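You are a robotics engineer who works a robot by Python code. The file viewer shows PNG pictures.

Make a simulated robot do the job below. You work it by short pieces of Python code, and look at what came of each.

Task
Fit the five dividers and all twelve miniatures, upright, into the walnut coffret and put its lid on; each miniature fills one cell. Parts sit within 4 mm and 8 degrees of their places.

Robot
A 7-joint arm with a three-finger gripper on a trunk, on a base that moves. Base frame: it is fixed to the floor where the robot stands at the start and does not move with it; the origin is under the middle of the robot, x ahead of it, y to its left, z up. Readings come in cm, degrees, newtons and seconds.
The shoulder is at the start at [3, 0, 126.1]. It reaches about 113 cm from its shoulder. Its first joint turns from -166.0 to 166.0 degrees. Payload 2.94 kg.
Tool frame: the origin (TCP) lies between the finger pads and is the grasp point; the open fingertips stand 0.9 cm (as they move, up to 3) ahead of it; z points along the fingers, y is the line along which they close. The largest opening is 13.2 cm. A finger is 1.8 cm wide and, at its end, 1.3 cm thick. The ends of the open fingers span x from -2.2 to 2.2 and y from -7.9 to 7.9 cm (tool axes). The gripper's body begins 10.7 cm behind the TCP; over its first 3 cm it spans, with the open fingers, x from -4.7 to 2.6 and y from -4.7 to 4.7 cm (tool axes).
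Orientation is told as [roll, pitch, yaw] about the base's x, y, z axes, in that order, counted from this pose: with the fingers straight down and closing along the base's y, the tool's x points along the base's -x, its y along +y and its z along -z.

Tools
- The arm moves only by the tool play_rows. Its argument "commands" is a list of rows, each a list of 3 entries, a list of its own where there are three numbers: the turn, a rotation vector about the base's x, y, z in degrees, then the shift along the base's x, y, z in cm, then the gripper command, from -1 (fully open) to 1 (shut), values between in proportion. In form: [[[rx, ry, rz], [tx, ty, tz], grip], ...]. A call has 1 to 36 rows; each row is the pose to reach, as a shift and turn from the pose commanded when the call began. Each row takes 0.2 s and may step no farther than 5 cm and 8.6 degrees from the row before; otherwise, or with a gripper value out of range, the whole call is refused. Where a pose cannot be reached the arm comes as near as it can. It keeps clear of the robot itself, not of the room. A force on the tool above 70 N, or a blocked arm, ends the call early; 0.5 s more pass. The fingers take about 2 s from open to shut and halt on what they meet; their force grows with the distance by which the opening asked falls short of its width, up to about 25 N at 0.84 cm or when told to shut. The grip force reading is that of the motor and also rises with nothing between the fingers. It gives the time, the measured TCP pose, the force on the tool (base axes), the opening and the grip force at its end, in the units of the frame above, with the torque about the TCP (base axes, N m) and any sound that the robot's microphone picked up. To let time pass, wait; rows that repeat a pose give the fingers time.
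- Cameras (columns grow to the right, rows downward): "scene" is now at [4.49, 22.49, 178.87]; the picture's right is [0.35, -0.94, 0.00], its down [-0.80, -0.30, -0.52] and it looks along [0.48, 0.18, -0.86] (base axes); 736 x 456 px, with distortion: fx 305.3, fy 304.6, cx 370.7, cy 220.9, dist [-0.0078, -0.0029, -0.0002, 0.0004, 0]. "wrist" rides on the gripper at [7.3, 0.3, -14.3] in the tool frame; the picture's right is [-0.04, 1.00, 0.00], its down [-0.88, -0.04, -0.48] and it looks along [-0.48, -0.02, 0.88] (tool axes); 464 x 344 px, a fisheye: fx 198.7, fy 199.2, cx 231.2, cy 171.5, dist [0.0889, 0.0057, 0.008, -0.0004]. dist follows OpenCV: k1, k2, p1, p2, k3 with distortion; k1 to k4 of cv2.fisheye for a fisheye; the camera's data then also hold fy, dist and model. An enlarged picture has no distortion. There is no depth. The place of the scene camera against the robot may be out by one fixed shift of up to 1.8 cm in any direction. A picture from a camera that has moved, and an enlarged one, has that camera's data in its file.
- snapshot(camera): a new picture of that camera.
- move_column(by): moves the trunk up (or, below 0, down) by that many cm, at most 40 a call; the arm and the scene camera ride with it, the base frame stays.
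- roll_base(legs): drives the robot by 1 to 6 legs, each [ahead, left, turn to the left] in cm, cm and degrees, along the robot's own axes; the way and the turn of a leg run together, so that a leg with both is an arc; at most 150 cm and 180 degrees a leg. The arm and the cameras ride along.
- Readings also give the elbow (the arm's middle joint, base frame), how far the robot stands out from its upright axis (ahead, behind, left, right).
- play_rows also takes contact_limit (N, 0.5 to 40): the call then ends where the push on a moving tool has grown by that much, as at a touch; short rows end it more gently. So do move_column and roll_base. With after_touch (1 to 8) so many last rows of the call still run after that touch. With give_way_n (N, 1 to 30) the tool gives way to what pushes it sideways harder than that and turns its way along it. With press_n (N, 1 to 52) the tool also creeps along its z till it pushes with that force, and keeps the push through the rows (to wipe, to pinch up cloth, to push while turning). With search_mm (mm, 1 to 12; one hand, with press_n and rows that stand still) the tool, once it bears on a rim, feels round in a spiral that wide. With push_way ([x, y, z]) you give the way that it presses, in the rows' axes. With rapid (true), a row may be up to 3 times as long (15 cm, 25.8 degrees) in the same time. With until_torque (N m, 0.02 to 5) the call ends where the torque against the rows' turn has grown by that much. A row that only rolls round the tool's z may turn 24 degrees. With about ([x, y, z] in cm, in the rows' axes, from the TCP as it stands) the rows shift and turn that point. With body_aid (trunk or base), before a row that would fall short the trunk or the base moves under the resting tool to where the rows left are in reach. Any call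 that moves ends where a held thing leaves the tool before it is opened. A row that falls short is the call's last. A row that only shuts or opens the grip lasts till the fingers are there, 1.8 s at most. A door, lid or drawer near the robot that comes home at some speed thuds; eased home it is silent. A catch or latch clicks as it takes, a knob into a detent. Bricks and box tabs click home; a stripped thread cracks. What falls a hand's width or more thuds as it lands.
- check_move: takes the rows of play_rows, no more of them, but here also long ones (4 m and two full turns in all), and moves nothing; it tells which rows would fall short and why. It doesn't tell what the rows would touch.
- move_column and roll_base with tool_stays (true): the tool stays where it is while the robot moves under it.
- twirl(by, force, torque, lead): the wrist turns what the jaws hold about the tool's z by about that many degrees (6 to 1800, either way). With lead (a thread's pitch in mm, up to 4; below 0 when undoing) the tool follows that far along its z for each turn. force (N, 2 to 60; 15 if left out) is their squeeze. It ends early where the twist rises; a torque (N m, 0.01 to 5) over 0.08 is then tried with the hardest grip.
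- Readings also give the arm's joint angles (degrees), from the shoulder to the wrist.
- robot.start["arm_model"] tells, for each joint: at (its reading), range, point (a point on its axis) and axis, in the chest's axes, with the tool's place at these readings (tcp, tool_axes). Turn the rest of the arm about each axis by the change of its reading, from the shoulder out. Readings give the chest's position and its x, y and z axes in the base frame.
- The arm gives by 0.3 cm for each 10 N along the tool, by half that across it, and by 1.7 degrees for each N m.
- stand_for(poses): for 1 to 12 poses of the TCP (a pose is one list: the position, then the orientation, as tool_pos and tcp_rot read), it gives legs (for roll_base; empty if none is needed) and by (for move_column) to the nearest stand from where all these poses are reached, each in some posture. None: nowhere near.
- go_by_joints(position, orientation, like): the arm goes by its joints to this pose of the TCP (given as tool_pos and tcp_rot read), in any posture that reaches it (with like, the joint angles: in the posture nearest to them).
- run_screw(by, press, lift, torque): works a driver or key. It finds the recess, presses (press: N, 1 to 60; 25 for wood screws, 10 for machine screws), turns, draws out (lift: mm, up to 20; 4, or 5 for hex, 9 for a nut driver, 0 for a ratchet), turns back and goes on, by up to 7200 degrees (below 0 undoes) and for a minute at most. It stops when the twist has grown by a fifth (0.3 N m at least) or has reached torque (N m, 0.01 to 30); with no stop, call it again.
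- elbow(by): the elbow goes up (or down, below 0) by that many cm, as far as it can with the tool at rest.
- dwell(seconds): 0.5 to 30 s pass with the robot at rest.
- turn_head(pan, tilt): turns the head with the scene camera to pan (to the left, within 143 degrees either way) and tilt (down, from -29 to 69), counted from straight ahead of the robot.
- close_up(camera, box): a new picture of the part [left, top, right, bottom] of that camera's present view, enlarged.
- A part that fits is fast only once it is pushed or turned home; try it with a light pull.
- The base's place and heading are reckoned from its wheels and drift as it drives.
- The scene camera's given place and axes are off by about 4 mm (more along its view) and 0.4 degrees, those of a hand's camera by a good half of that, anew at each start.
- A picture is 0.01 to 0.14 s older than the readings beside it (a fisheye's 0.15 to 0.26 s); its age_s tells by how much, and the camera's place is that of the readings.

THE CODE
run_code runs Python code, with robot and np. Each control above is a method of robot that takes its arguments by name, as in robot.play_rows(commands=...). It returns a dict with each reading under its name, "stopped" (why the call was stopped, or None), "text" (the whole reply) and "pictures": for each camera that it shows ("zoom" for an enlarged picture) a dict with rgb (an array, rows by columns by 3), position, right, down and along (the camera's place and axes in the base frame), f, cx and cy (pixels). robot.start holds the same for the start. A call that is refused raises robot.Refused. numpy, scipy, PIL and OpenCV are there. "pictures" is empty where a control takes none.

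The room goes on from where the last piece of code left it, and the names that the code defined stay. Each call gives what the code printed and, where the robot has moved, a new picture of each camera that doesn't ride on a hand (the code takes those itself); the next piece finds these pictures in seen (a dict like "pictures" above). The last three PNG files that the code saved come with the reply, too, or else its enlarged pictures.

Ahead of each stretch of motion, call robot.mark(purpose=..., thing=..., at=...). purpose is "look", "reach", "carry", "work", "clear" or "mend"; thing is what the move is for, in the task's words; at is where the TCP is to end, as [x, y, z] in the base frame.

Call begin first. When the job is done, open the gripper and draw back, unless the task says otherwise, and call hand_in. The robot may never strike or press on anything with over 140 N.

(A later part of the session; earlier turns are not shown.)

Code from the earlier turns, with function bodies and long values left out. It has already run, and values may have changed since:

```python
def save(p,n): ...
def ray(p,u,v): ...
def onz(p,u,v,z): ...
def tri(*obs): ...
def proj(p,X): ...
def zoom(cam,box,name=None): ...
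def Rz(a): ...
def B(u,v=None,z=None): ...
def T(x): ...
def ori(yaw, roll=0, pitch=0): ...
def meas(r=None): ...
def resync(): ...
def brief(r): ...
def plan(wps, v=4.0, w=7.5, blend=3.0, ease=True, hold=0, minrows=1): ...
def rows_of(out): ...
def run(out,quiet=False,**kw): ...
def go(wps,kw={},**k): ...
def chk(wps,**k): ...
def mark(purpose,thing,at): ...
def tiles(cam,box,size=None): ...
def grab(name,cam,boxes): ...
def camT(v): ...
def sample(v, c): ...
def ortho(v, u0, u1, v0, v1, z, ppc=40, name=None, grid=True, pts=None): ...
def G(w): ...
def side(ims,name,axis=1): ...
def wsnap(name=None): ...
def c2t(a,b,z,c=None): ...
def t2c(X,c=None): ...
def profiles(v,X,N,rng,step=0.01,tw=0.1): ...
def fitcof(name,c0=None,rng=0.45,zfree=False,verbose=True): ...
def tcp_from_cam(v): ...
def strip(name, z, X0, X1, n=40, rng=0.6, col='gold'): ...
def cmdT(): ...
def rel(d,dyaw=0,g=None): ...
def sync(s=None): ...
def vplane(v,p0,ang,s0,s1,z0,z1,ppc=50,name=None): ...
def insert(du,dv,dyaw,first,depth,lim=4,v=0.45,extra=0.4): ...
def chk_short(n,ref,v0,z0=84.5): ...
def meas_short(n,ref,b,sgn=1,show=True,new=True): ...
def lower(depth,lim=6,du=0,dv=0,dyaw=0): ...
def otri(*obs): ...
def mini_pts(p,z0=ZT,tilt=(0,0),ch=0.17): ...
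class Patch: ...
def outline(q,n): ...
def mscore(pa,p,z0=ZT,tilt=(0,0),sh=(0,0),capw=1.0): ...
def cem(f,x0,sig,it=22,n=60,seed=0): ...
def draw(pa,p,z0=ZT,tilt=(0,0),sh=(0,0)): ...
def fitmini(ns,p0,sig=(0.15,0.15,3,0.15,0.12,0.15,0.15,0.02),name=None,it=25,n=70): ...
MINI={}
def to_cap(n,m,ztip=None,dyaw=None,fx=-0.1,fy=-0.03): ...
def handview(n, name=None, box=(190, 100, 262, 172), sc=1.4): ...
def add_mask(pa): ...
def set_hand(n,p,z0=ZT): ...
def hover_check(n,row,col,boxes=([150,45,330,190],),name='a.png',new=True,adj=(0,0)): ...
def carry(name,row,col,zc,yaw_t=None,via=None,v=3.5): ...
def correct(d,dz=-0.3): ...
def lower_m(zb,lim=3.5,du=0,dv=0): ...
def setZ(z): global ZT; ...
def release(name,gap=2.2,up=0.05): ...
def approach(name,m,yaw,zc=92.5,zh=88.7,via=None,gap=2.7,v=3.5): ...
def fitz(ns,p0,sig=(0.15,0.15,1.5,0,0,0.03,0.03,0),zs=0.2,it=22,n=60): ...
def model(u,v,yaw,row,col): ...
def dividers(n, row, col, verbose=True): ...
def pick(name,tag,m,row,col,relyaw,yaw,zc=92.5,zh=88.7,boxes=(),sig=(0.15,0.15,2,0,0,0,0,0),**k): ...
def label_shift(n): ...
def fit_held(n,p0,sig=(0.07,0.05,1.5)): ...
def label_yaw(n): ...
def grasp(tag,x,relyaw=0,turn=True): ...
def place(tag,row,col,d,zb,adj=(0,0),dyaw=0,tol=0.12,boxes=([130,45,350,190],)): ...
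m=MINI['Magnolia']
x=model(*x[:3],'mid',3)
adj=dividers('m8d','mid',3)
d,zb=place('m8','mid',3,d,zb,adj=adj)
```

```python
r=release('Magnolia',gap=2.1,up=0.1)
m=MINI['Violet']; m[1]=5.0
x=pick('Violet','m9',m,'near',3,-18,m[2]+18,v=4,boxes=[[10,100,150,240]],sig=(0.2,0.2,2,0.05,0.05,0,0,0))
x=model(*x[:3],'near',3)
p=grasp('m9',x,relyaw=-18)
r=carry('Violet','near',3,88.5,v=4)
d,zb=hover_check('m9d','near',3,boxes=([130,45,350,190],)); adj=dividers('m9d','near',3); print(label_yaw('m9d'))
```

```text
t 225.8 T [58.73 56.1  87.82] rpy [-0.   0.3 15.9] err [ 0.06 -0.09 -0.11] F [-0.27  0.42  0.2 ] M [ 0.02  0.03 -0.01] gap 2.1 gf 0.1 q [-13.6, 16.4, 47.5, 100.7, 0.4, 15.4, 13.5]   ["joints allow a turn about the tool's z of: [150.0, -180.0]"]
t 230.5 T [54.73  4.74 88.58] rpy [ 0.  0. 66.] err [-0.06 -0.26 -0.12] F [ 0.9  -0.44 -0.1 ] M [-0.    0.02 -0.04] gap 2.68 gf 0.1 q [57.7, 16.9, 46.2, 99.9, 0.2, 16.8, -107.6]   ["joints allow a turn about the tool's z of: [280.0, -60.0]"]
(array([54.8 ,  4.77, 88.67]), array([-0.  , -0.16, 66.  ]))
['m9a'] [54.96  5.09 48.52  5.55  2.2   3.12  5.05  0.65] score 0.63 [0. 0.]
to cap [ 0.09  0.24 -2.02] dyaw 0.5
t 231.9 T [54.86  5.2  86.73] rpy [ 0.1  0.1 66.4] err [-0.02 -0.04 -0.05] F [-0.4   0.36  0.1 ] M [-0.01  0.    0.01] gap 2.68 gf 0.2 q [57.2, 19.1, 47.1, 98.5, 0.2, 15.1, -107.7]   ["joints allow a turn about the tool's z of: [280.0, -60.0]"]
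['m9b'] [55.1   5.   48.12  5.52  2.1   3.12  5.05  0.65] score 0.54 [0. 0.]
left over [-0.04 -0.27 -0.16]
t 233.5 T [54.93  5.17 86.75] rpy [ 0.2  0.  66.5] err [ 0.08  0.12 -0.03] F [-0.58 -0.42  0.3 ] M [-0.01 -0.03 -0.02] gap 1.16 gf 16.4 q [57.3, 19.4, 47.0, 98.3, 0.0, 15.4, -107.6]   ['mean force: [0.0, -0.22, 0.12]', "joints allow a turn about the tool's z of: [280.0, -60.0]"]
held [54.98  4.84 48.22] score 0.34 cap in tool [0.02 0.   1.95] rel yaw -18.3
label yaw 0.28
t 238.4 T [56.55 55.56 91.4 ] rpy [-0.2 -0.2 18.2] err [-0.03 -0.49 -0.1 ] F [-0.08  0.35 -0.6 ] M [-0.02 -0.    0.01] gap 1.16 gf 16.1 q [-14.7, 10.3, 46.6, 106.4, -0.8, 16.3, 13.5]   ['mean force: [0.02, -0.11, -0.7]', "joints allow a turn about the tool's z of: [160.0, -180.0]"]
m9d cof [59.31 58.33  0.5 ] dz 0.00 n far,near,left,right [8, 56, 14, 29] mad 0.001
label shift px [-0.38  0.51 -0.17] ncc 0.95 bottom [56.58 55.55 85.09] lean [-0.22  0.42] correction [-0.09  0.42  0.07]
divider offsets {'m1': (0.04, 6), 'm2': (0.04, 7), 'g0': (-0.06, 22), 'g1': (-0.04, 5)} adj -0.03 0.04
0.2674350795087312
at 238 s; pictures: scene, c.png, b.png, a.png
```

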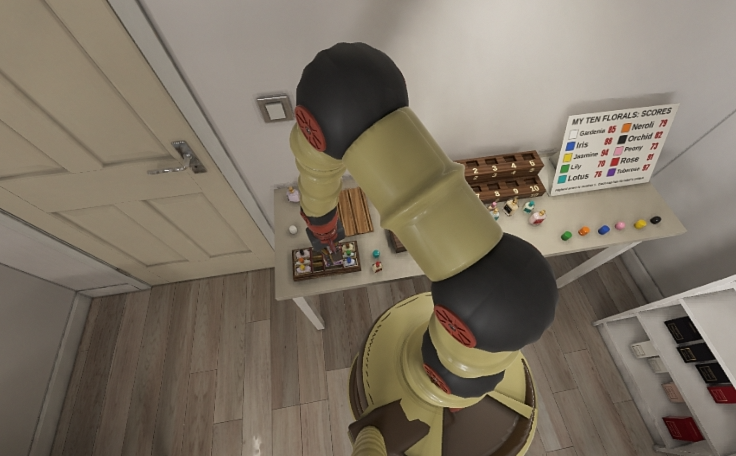

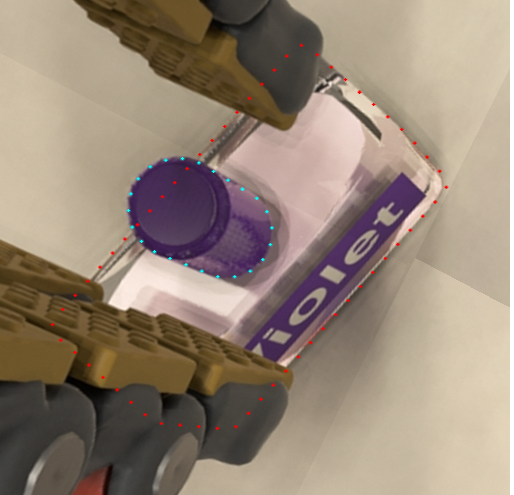

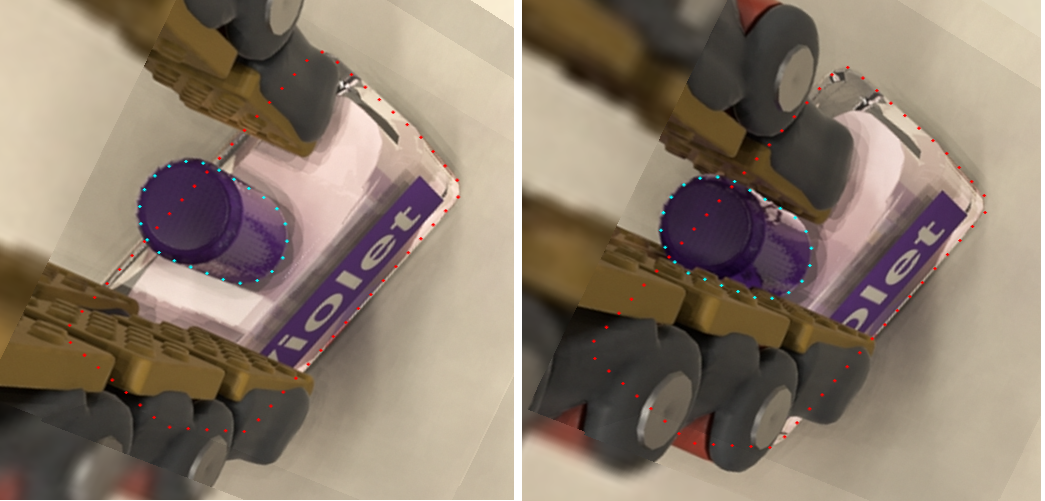

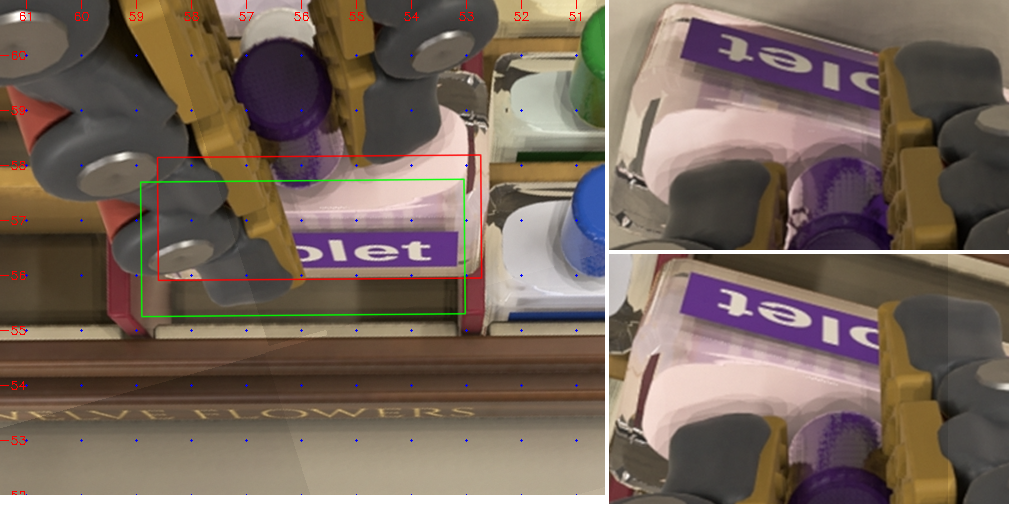

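```python
d,zb=place('m9','near',3,d,zb,adj=adj)
```

```text
t 239.3 T [56.54 56.12 91.27] rpy [-0.3 -0.2 18.2] err [ 0.06 -0.3  -0.08] F [ 0.34 -0.23 -1.5 ] M [-0.02  0.04 -0.01] gap 1.16 gf 16.3 q [-15.4, 10.6, 46.6, 106.1, -1.0, 16.4, 14.3]   ["joints allow a turn about the tool's z of: [160.0, -180.0]"]
m9e cof [59.4  58.49  0.46] dz 0.00 n far,near,left,right [8, 56, 14, 29] mad 0.001
label shift px [-0.32  0.49 -0.18] ncc 0.95 bottom [56.64 56.15 84.83] lean [-0.3   0.38] correction [-0.09  0.04  0.03]
t 242.3 T [56.54 56.16 87.75] rpy [-0.3 -0.1 18.3] err [ 0.1  -0.28  0.53] F [-0.31 -0.84 -0.5 ] M [-0.06 -0.03  0.  ] gap 1.16 gf 16.6 q [-15.6, 14.9, 48.6, 103.3, -1.5, 12.8, 15.0] STOP stopped in row 12: the force on the tool changed by as much as was asked; the commanded pose now lies on the row's line, as far along as the tool got ["joints allow a turn about the tool's z of: [160.0, -180.0]", "stopped in row 12: the force on the tool changed by as much as was asked; the commanded pose now lies on the row's line, as far along as the tool got"]
m9f cof [59.34 58.24  0.64] dz 0.00 n far,near,left,right [10, 51, 17, 20] mad 0.003
label shift px [0. 0. 0.] ncc 0.40 bottom [56.54 56.05 81.27] lean [-0.34  0.5 ] correction [-0.05 -0.13  0.24]
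at 242 s; pictures: scene, a.png, c.png
```

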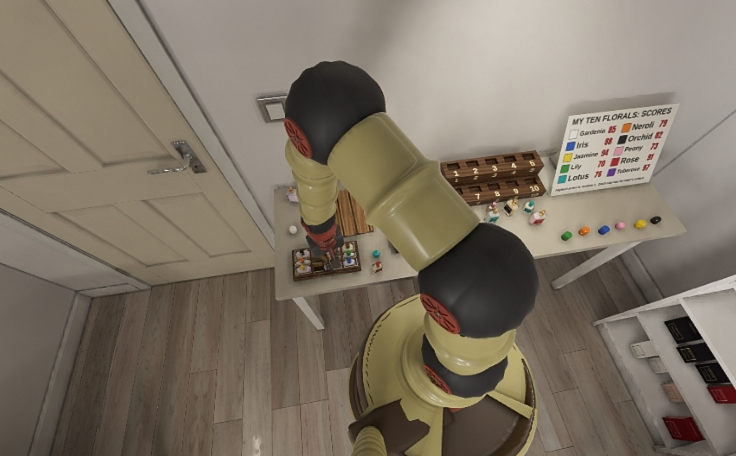

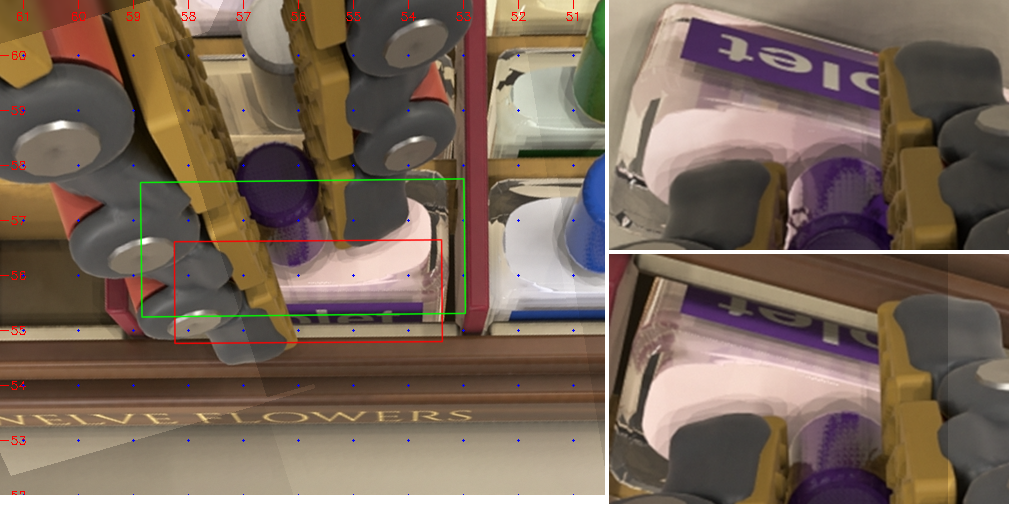

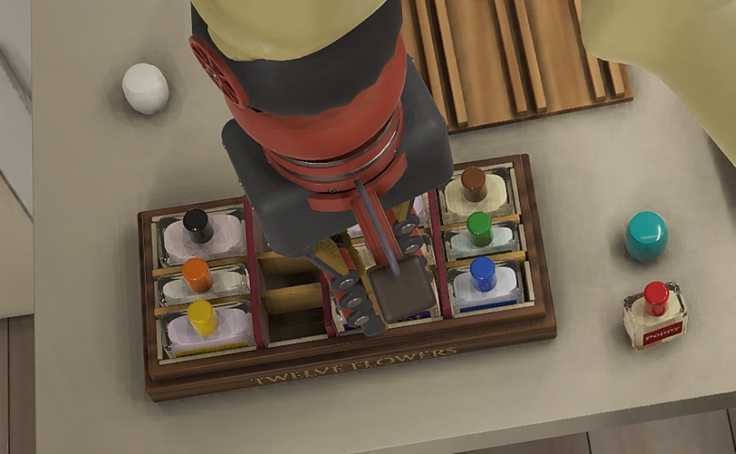

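```python
side([ortho(n,58,76,-24,2,87.9,ppc=26) for n in ['m5a','m7a']],'a.png')
side([ortho(n,60,77,-14,3,85.25,ppc=30) for n in ['m5a','m7a','m9a']],'b.png');
```

```text
at 242 s; pictures: a.png, b.png
```

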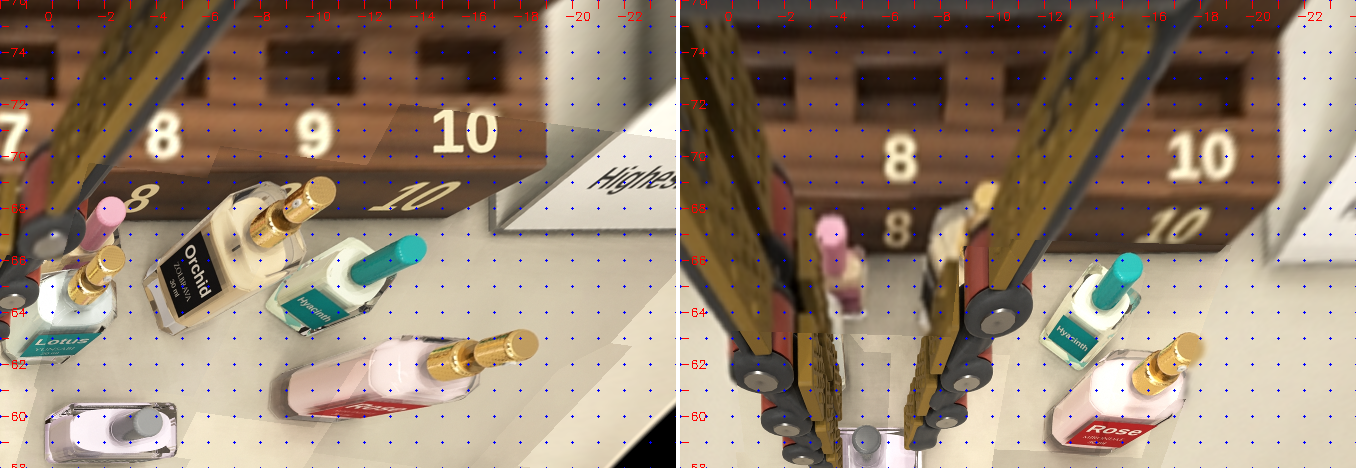

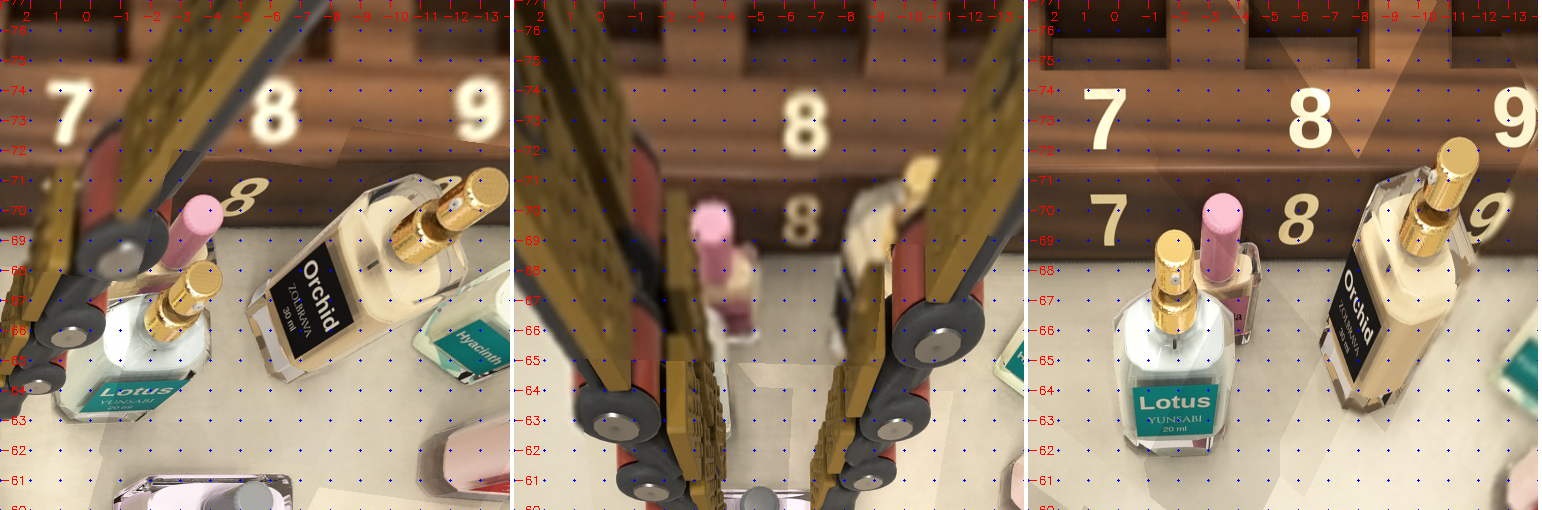

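```python
r=release('Violet',gap=2.0,up=0.1)
m=model(69.9,-3.7,12,'mid',2)
x=pick('pink-capped','m10',m,'mid',2,22,-10,zc=93,zh=89.3,v=4,gap=2.3,boxes=[[170,20,290,90],[60,60,175,170]],sig=(0.2,0.2,6,0.05,0.05,0,0,0))
side([ortho('m10a',61,76,-12,4,85.25,ppc=40),ortho('m10a',61,76,-12,4,80.2,ppc=40)],'a.png')
p=zoom('scene',[280,215,380,290],'b.png')
```

```text
t 243.0 T [56.49 56.12 87.79] rpy [-0.3 -0.1 18.2] err [-0.03  0.   -0.  ] F [ 0.95 -0.03  0.4 ] M [-0.03  0.01  0.  ] gap 1.96 gf 0.2 q [-15.7, 14.9, 48.6, 103.3, -1.7, 13.0, 15.3]   ["joints allow a turn about the tool's z of: [160.0, -180.0]"]
t 248.3 T [69.89 -3.58 89.28] rpy [ 0.1  0.3 -9.7] err [-0.01  0.12 -0.02] F [-0.13 -0.06  0.3 ] M [-0.02 -0.    0.  ] gap 2.27 gf 0.1 q [54.1, 34.3, 35.1, 76.9, 0.1, 33.7, -28.3]   ["joints allow a turn about the tool's z of: [200.0, -140.0]"]
(array([69.85, -3.42, 89.35]), array([ 0.19,  0.25, -9.6 ]))
['m10a'] [69.9  -3.54  8.65  3.03  1.58  3.12  5.05  0.65] score 0.55 [0. 0.]
at 248 s; pictures: scene, c.png, a.png, b.png
```

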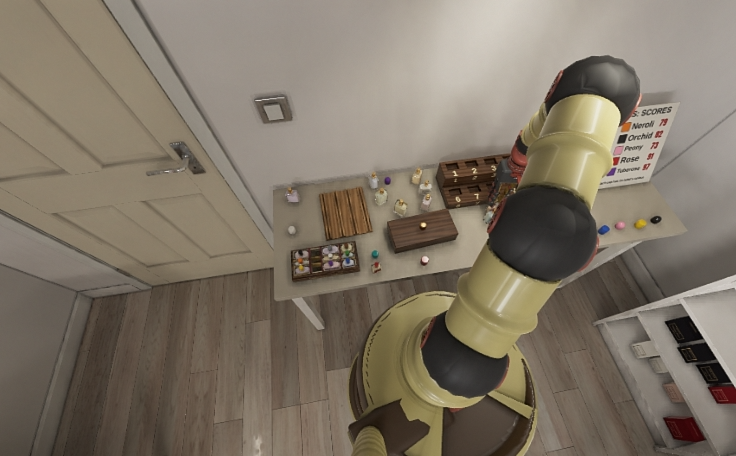

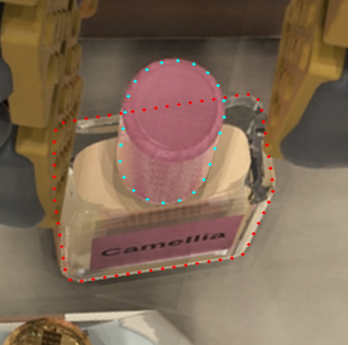

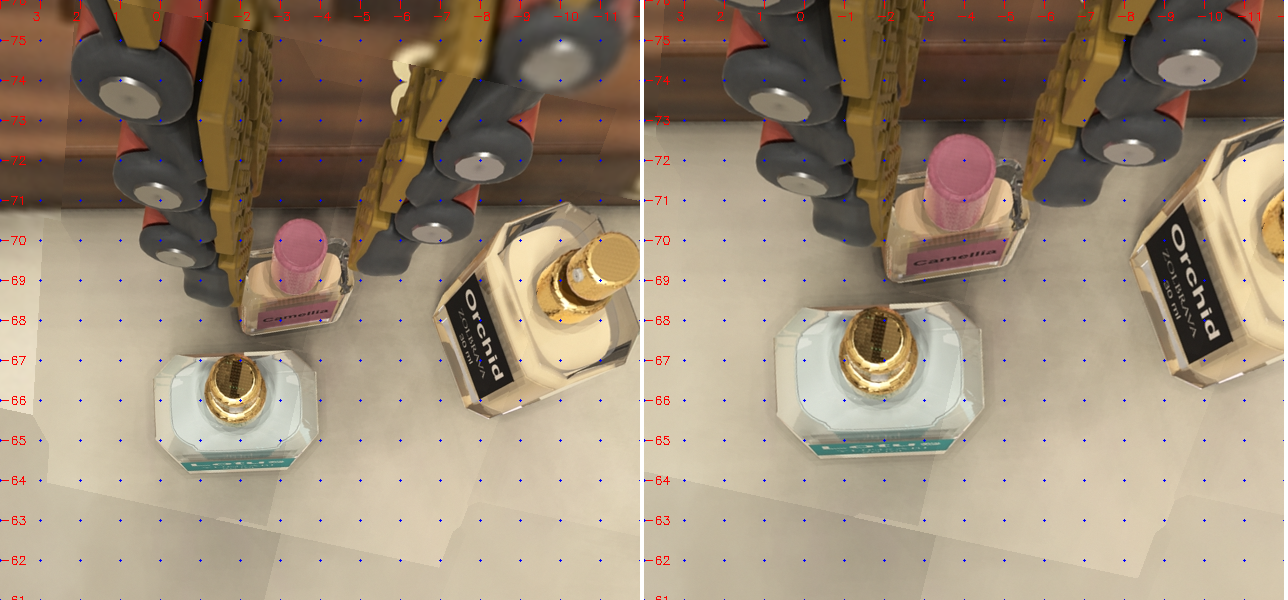

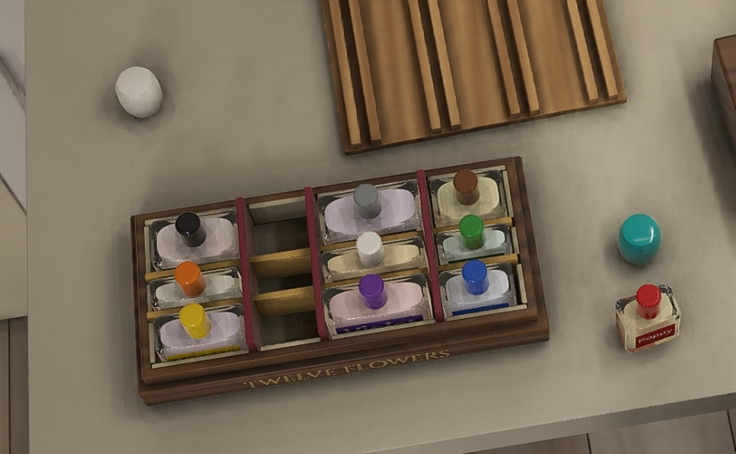

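```python
x=model(*x[:3],'mid',2)
p=grasp('m10',x,relyaw=18,turn=False)
r=carry('Camellia','mid',2,90,v=4)
d,zb=hover_check('m10d','mid',2,boxes=([110,45,330,190],)); adj=dividers('m10d','mid',2); print(label_yaw('m10d'))
```

```text
to cap [-0.04 -0.08 -2.7 ] dyaw 0.0
t 249.9 T [69.81 -3.71 86.53] rpy [ 0.1  0.3 -9.7] err [-0.05  0.07 -0.17] F [-0.05  0.44  0.2 ] M [-0.02 -0.02 -0.01] gap 2.27 gf 0.0 q [54.2, 37.0, 35.7, 75.4, 0.1, 31.9, -28.4]   ["joints allow a turn about the tool's z of: [200.0, -140.0]"]
['m10b'] [70.06 -3.84  8.64  3.12  1.55  3.12  5.05  0.65] score 0.54 [0. 0.]
left over [-0.03 -0.11  0.02]
t 251.9 T [69.9  -3.67 86.5 ] rpy [ 0.2  0.4 -9.7] err [ 0.06  0.19 -0.2 ] F [ 0.78 -0.5  -0.2 ] M [ 0.01 -0.01  0.04] gap 1.19 gf 16.5 q [54.3, 37.1, 35.6, 75.3, 0.0, 32.2, -28.5]   ['mean force: [-0.17, 0.17, 0.27]', "joints allow a turn about the tool's z of: [200.0, -140.0]"]
held [69.96 -3.67  7.14] score 0.25 cap in tool [-0.13 -0.04  2.04] rel yaw 16.7
label yaw 0.23
t 257.6 T [58.97 61.34 91.55] rpy [  0.1   0.3 -16.2] err [ 0.04  0.18 -0.04] F [-0.91  0.12 -0.2 ] M [ 0.02 -0.01  0.01] gap 1.19 gf 16.3 q [-19.0, 15.1, 44.0, 99.7, 1.0, 21.1, 50.4]   ['mean force: [0.25, -0.06, -0.58]', "joints allow a turn about the tool's z of: [120.0, -220.0]"]
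m10d cof [59.27 58.19  0.5 ] dz 0.00 n far,near,left,right [19, 45, 29, 5] mad 0.003
label shift px [ 0.14  0.   -0.44] ncc 0.83 bottom [59.01 61.22 85.06] lean [-0.02  0.04] correction [-0.08 -0.33 -0.87]
divider offsets {'m0': (0.05, 15), 'm1': (0.11, 22), 'g0': (-0.01, 50), 'g1': (-0.01, 25)} adj -0.01 0.08
0.17395726928954341
at 258 s; pictures: scene, b.png, a.png
```

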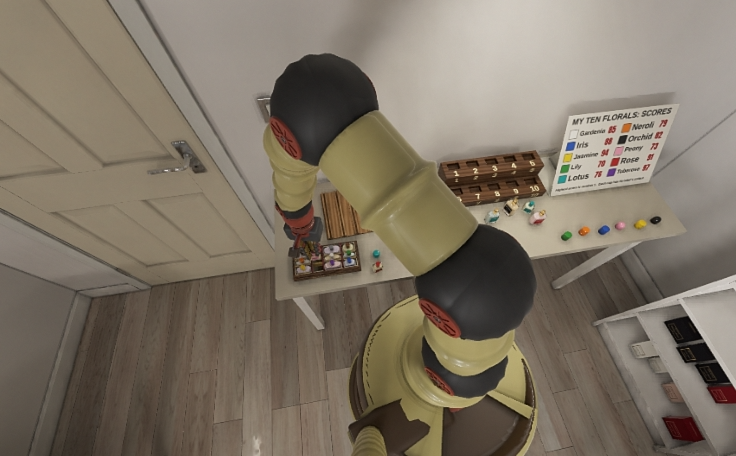

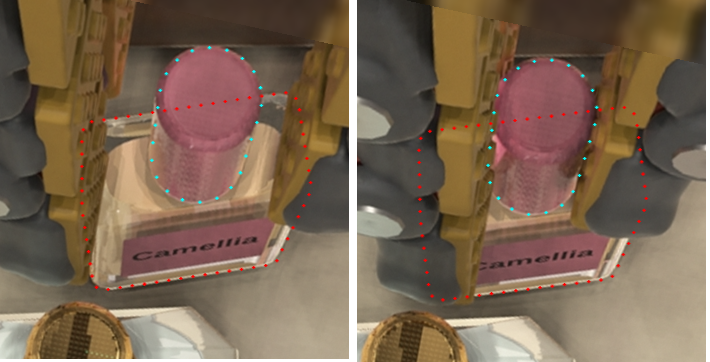

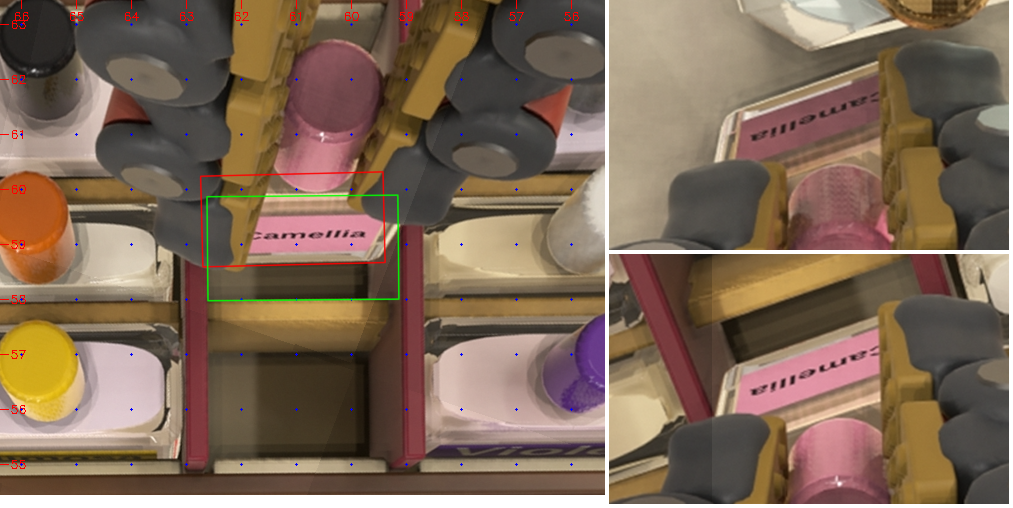

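```python
d,zb=place('m10','mid',2,d,zb,adj=adj,dyaw=0.2,boxes=([110,45,330,190],))
```

```text
t 258.4 T [58.8  61.25 91.21] rpy [  0.1   0.4 -17. ] err [-0.06  0.29 -0.27] F [ 0.64  1.15 -0.4 ] M [-0.01  0.01 -0.01] gap 1.19 gf 16.4 q [-18.9, 15.2, 44.2, 99.7, 0.8, 20.9, 51.5]   ["joints allow a turn about the tool's z of: [120.0, -220.0]"]
m10e cof [59.29 58.27  0.12] dz 0.00 n far,near,left,right [15, 44, 28, 4] mad 0.004
label shift px [ 0.13  0.01 -0.42] ncc 0.83 bottom [59.01 61.08 84.83] lean [0.03 0.12] correction [-0.06 -0.03 -0.26]
t 261.6 T [58.8  61.18 87.47] rpy [  0.    0.2 -17.1] err [-0.03  0.23  0.12] F [ 0.32 -0.01 -0.1 ] M [0.04 0.02 0.02] gap 1.19 gf 16.4 q [-18.9, 19.2, 45.9, 97.4, 1.0, 17.5, 51.3] STOP stopped in row 13: the force on the tool changed by as much as was asked; the commanded pose now lies on the row's line, as far along as the tool got ["joints allow a turn about the tool's z of: [120.0, -220.0]", "stopped in row 13: the force on the tool changed by as much as was asked; the commanded pose now lies on the row's line, as far along as the tool got"]
m10f cof [59.41 58.42  0.53] dz 0.00 n far,near,left,right [16, 46, 27, 9] mad 0.002
label shift px [0. 0. 0.] ncc 0.39 bottom [58.98 61.19 81.19] lean [0.01 0.06] correction [0.08 0.   0.55]
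at 262 s; pictures: scene, a.png, c.png
```

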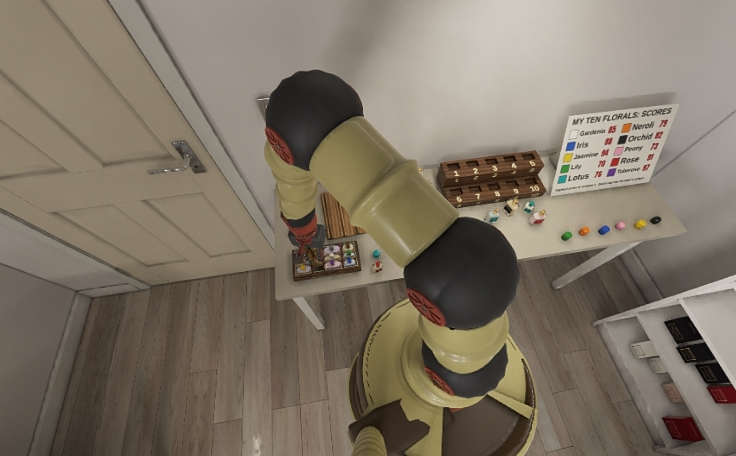

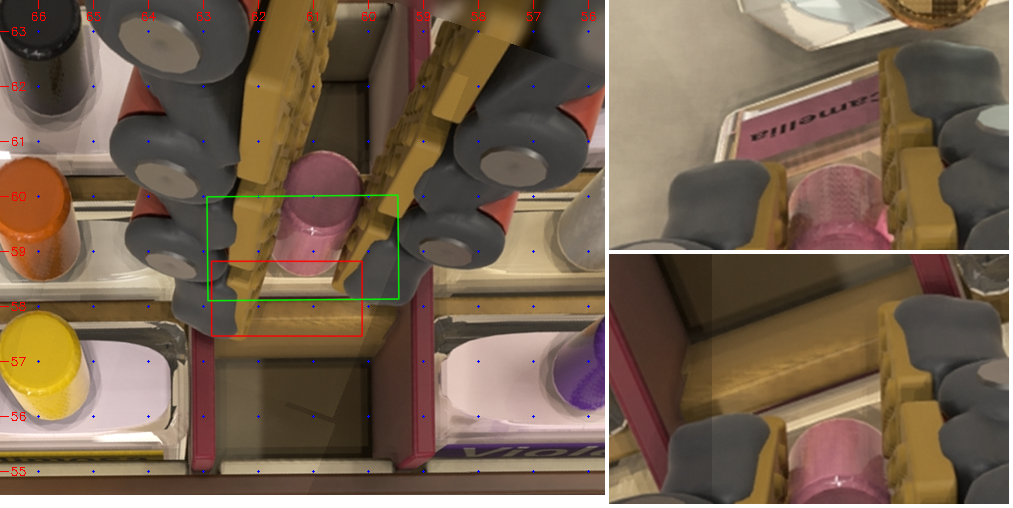

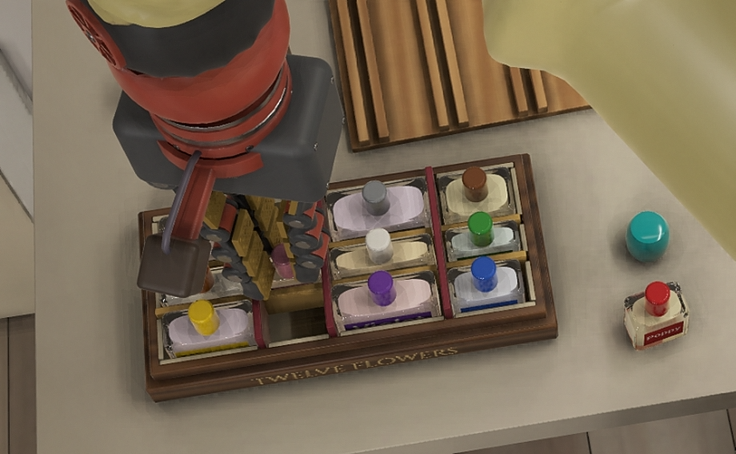

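```python
r=release('Camellia',gap=1.9,up=0.25)
m=MINI['Hyacinth']
x=pick('Hyacinth','m11',m,'far',2,15,m[2]-15,zc=93,zh=89.3,v=4,gap=2.3,boxes=[[110,60,185,190],[275,20,350,150]],sig=(0.2,0.2,2,0.05,0.05,0,0,0))
ortho('m11a',60,76,-25,-7,85.25,ppc=40,name='a.png');
```

```text
t 262.2 T [58.7  61.07 87.79] rpy [  0.   -0.1 -17.2] err [-0.16 -0.17 -0.08] F [0.24 0.66 0.3 ] M [-0.03  0.   -0.01] gap 1.92 gf 0.2 q [-19.2, 18.9, 46.0, 97.7, -0.3, 17.1, 52.8]   ["joints allow a turn about the tool's z of: [120.0, -220.0]"]
t 268.1 T [ 68.05 -17.57  89.38] rpy [  0.1   0.  -51.9] err [-0.14 -0.11  0.08] F [-0.18 -0.79  0.  ] M [-0.01  0.01  0.01] gap 2.22 gf 0.0 q [64.2, 45.0, 28.7, 63.6, 0.2, 42.4, 3.9]   ["joints allow a turn about the tool's z of: [160.0, -170.0]"]
(array([ 68.12, -17.67,  89.41]), array([  0.24,   0.05, -51.93]))
['m11a'] [ 68.03 -17.33 -37.39   3.17   2.76   3.12   5.05   0.65] score 0.67 [0. 0.]
at 268 s; pictures: scene, c.png, a.png
```

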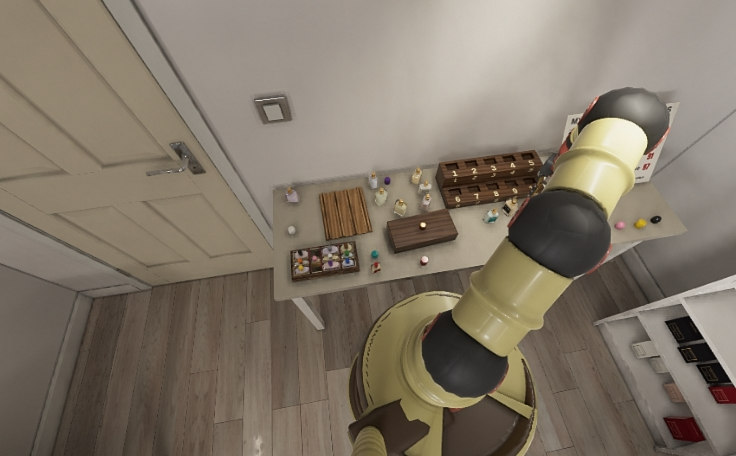

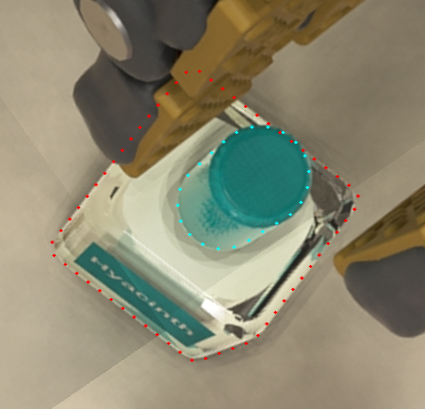

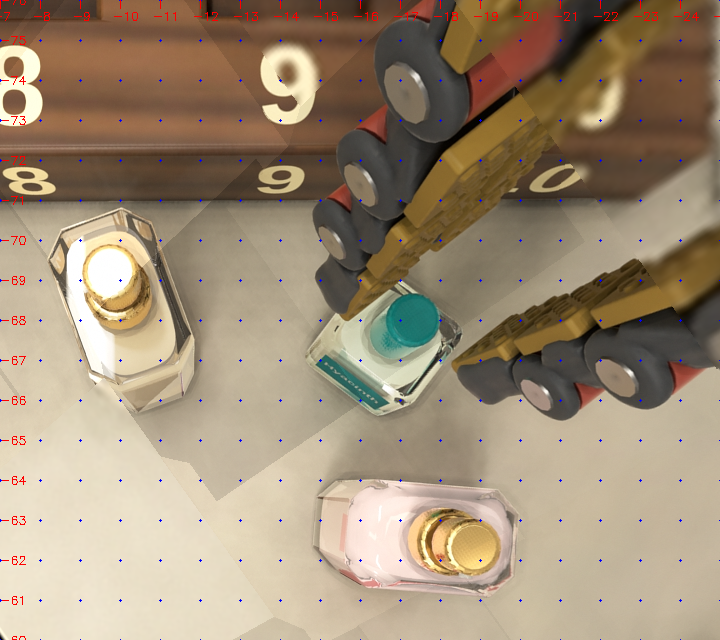

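```python
x=model(*x[:3],'far',2)
p=grasp('m11',x,relyaw=15)
r=carry('Hyacinth','far',2,90,v=4)
d,zb=hover_check('m11d','far',2,boxes=([110,25,330,190],)); adj=dividers('m11d','far',2); print(label_yaw('m11d'))
```

```text
to cap [-0.14  0.44 -2.76] dyaw -0.5
t 269.8 T [ 68.06 -17.19  86.7 ] rpy [  0.1   0.  -52.6] err [ 0.01 -0.16  0.06] F [-0.14 -0.38  0.4 ] M [ 0.    0.   -0.03] gap 2.22 gf 0.0 q [63.9, 47.1, 29.4, 62.9, 0.2, 40.5, 4.6]   ["joints allow a turn about the tool's z of: [160.0, -170.0]"]
['m11b'] [ 68.14 -17.38 -37.33   3.12   2.73   3.12   5.05   0.65] score 0.62 [0. 0.]
left over [-0.05 -0.23 -0.08]
t 271.1 T [ 68.01 -17.26  86.57] rpy [  0.    0.1 -52.6] err [ 0.   -0.07 -0.07] F [-0.04 -0.41 -0.5 ] M [-0.   -0.03  0.01] gap 1.24 gf 18.2 q [64.0, 47.3, 29.3, 62.7, 0.2, 40.7, 4.6]   ['mean force: [0.23, 0.18, -0.2]', "joints allow a turn about the tool's z of: [160.0, -170.0]"]
held [ 68.19 -17.2  -37.92] score 0.31 cap in tool [-0.09 -0.04  1.97] rel yaw 14.5
label yaw 0.40
t 277.2 T [61.59 61.23 91.35] rpy [  0.2  -0.2 -14.5] err [-0.21  0.06 -0.17] F [-0.24 -0.66  0.6 ] M [-0.02  0.01  0.02] gap 1.21 gf 18.1 q [-17.3, 17.0, 43.5, 96.6, -0.2, 22.4, 48.1]   ['mean force: [-0.04, 0.06, -0.89]', "joints allow a turn about the tool's z of: [120.0, -220.0]"]
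m11d cof [59.43 57.97  0.52] dz 0.00 n far,near,left,right [24, 44, 29, 1] mad 0.012
label shift px [ 0.48 -0.64 -0.76] ncc 0.89 bottom [61.9  61.04 84.93] lean [-0.56  0.09] correction [ 0.02 -0.35 -0.93]
divider offsets {'m0': (0.11, 29), 'm1': (0.16, 30), 'g0': (-0.02, 58), 'g1': (-0.02, 35)} adj -0.01 0.14
0.7140208106082724
at 277 s; pictures: scene, b.png, a.png
```

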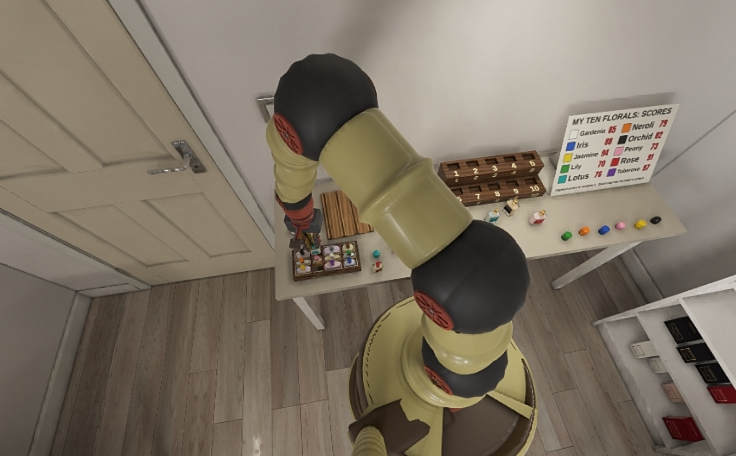

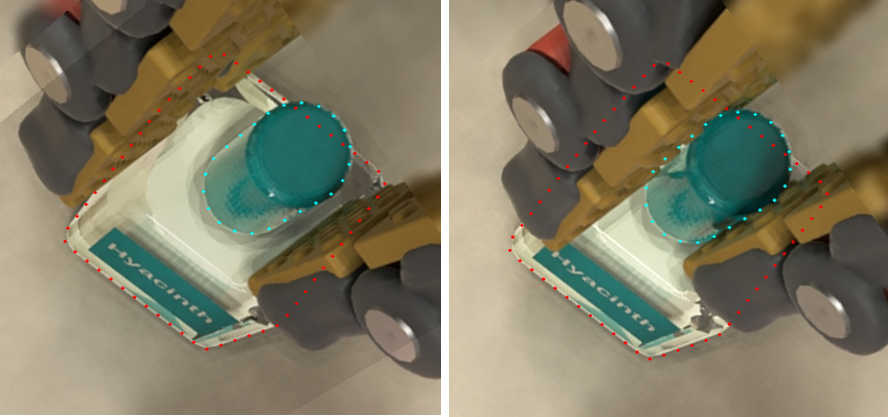

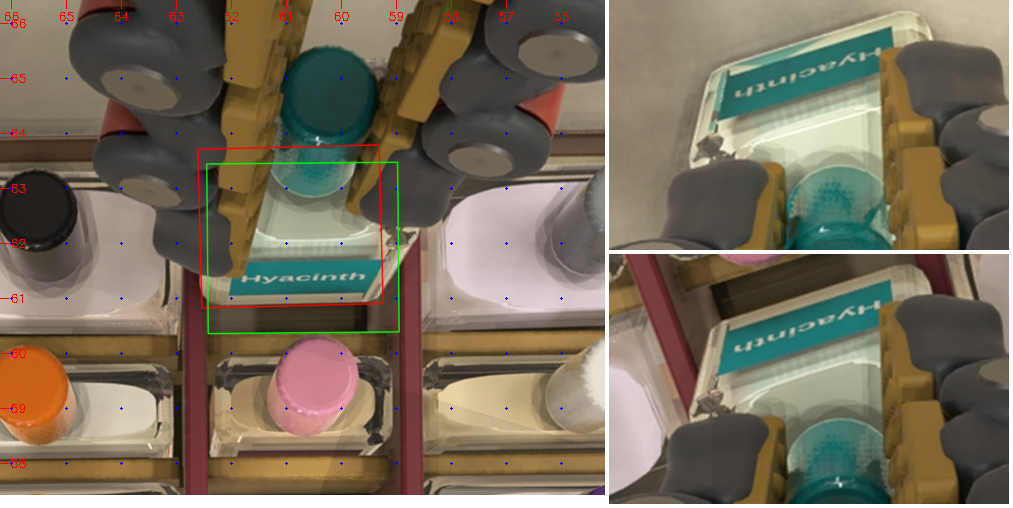

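```python
def place(tag,row,col,d,zb,adj=(0,0),dyaw=0,tol=0.12,boxes=([110,25,330,190],)):
    d=d+np.r_[adj,dyaw]; k=0
    while k<2 and (max(abs(d[:2]))>(0.08 if k==0 else tol) or abs(d[2])>1.0):
        r=correct(d*np.array([0.8,0.8,1]),dz=min(0,max(-0.4,84.95-zb))); k+=1
        d,zb=hover_check(tag+'e',row,col,name='a.png',boxes=boxes); adj=dividers(tag+'e',row,col); d=d+np.r_[adj,dyaw]; print('net',d)
    if max(abs(d[:2]))<=tol and abs(d[2])<1.2:
        r=lower_m(zb,du=d[0]/2,dv=d[1]/2)
        d,zb=hover_check(tag+'f',row,col,adj=adj,boxes=boxes)
        p=zoom('scene',[280,215,380,290],'c.png')
    return d,zb
d,zb=place('m11','far',2,d,zb,adj=adj)
```

```text
t 278.0 T [61.62 60.89 91.49] rpy [  0.   -0.3 -15.3] err [-0.19 -0.12 -0.03] F [ 0.27  0.43 -0.6 ] M [ 0.01 -0.   -0.04] gap 1.21 gf 18.5 q [-17.0, 16.9, 43.5, 96.7, -0.4, 22.5, 48.9]   ["joints allow a turn about the tool's z of: [120.0, -220.0]"]
m11e cof [59.17 58.3   0.51] dz 0.00 n far,near,left,right [25, 43, 29, 4] mad 0.001
label shift px [ 0.52 -0.69 -0.81] ncc 0.91 bottom [61.75 60.9  84.99] lean [-0.41  0.17] correction [-0.08  0.12 -0.05]
divider offsets {'m0': (0.03, 30), 'm1': (0.08, 28), 'g0': (-0.0, 57), 'g1': (0.01, 38)} adj 0.01 0.06
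net [-0.08  0.18 -0.05]
t 278.8 T [61.64 60.93 91.53] rpy [  0.   -0.3 -15.3] err [-0.11 -0.21  0.05] F [ 0.05 -0.44  0.  ] M [0.   0.   0.03] gap 1.21 gf 18.1 q [-17.1, 16.9, 43.5, 96.6, -0.4, 22.6, 49.0]   ["joints allow a turn about the tool's z of: [120.0, -220.0]"]
m11e cof [59.19 58.36  0.52] dz 0.00 n far,near,left,right [25, 45, 29, 4] mad 0.000
label shift px [ 0.53 -0.69 -0.81] ncc 0.91 bottom [61.77 60.95 85.03] lean [-0.42  0.17] correction [-0.08  0.13 -0.07]
divider offsets {'m0': (0.02, 30), 'm1': (0.08, 28), 'g0': (-0.0, 57), 'g1': (0.01, 35)} adj 0.01 0.05
net [-0.08  0.18 -0.07]
at 279 s; pictures: scene, a.png
```

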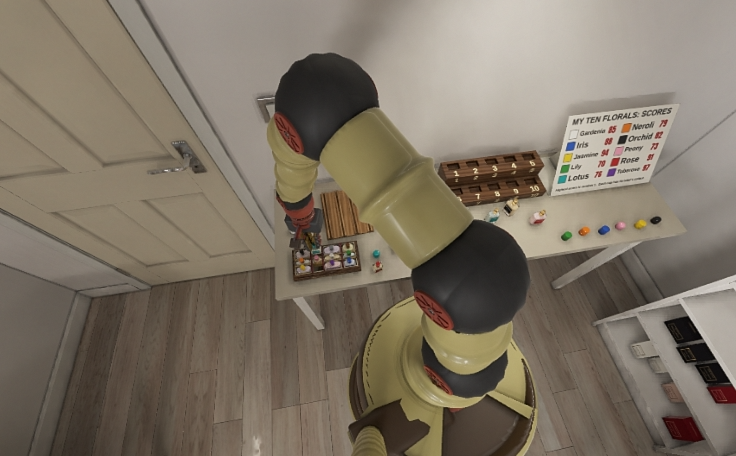

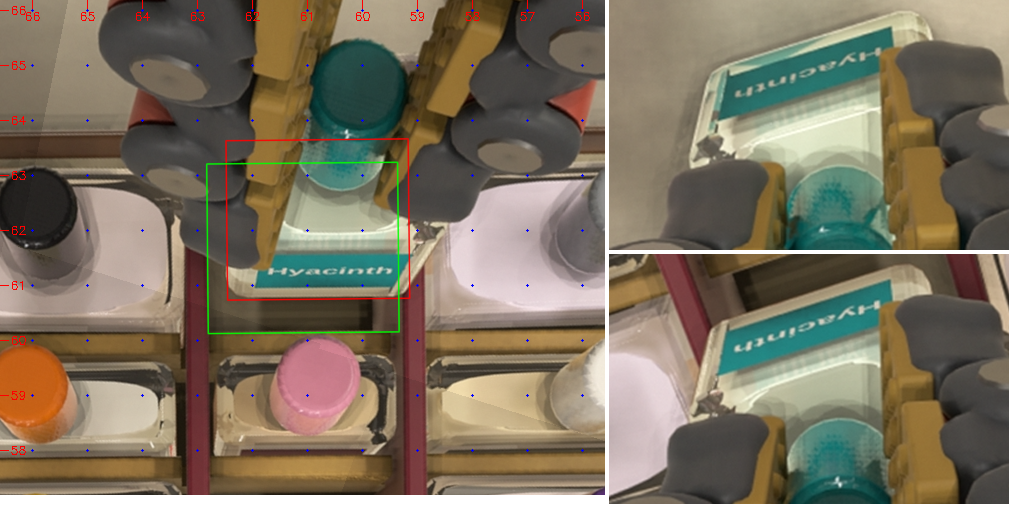

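```python
r=go([rel([-0.04,0.08,-0.08],0)],v=0.35,hold=2)
d,zb=hover_check('m11e','far',2,name='a.png',boxes=([110,25,330,190],)); adj=dividers('m11e','far',2); d=d+np.r_[adj,0]; print('net',d)
if max(abs(d[:2]))<=0.12:
    r=lower_m(zb,du=d[0]/2,dv=d[1]/2)
    d,zb=hover_check('m11f','far',2,adj=adj,boxes=([110,25,330,190],))
    p=zoom('scene',[280,215,380,290],'c.png')
```

```text
t 279.4 T [61.59 61.1  91.36] rpy [  0.   -0.3 -15.3] err [-0.12 -0.12 -0.04] F [-0.95  0.88 -0.5 ] M [ 0.   -0.02 -0.02] gap 1.21 gf 18.6 q [-17.3, 17.0, 43.5, 96.5, -0.4, 22.5, 49.1]   ['mean force: [0.53, -0.24, -0.75]', "joints allow a turn about the tool's z of: [120.0, -220.0]"]
m11e cof [59.32 58.26  0.37] dz 0.00 n far,near,left,right [23, 44, 29, 4] mad 0.006
label shift px [ 0.55 -0.72 -0.8 ] ncc 0.89 bottom [61.84 61.05 84.89] lean [-0.46  0.23] correction [-0.02 -0.07 -0.1 ]
divider offsets {'m0': (0.05, 29), 'm1': (0.12, 28), 'g0': (-0.01, 56), 'g1': (0.0, 29)} adj 0.00 0.08
net [-0.02  0.01 -0.1 ]
t 282.4 T [61.48 60.96 87.58] rpy [  0.   -0.3 -15.3] err [-0.22 -0.27  0.36] F [-0.92 -0.19 -0.3 ] M [ 0.   -0.02  0.02] gap 1.21 gf 17.7 q [-17.3, 20.9, 45.2, 94.3, -0.5, 19.2, 49.2] STOP stopped in row 12: the force on the tool changed by as much as was asked; the commanded pose now lies on the row's line, as far along as the tool got ["joints allow a turn about the tool's z of: [120.0, -220.0]", "stopped in row 12: the force on the tool changed by as much as was asked; the commanded pose now lies on the row's line, as far along as the tool got"]
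m11f cof [59.26 58.27  0.33] dz 0.00 n far,near,left,right [17, 42, 23, 4] mad 0.010
label shift px [0. 0. 0.] ncc 0.31 bottom [61.66 60.98 81.16] lean [-0.48  0.26] correction [0.1  0.09 0.68]
at 282 s; pictures: scene, a.png, c.png
```

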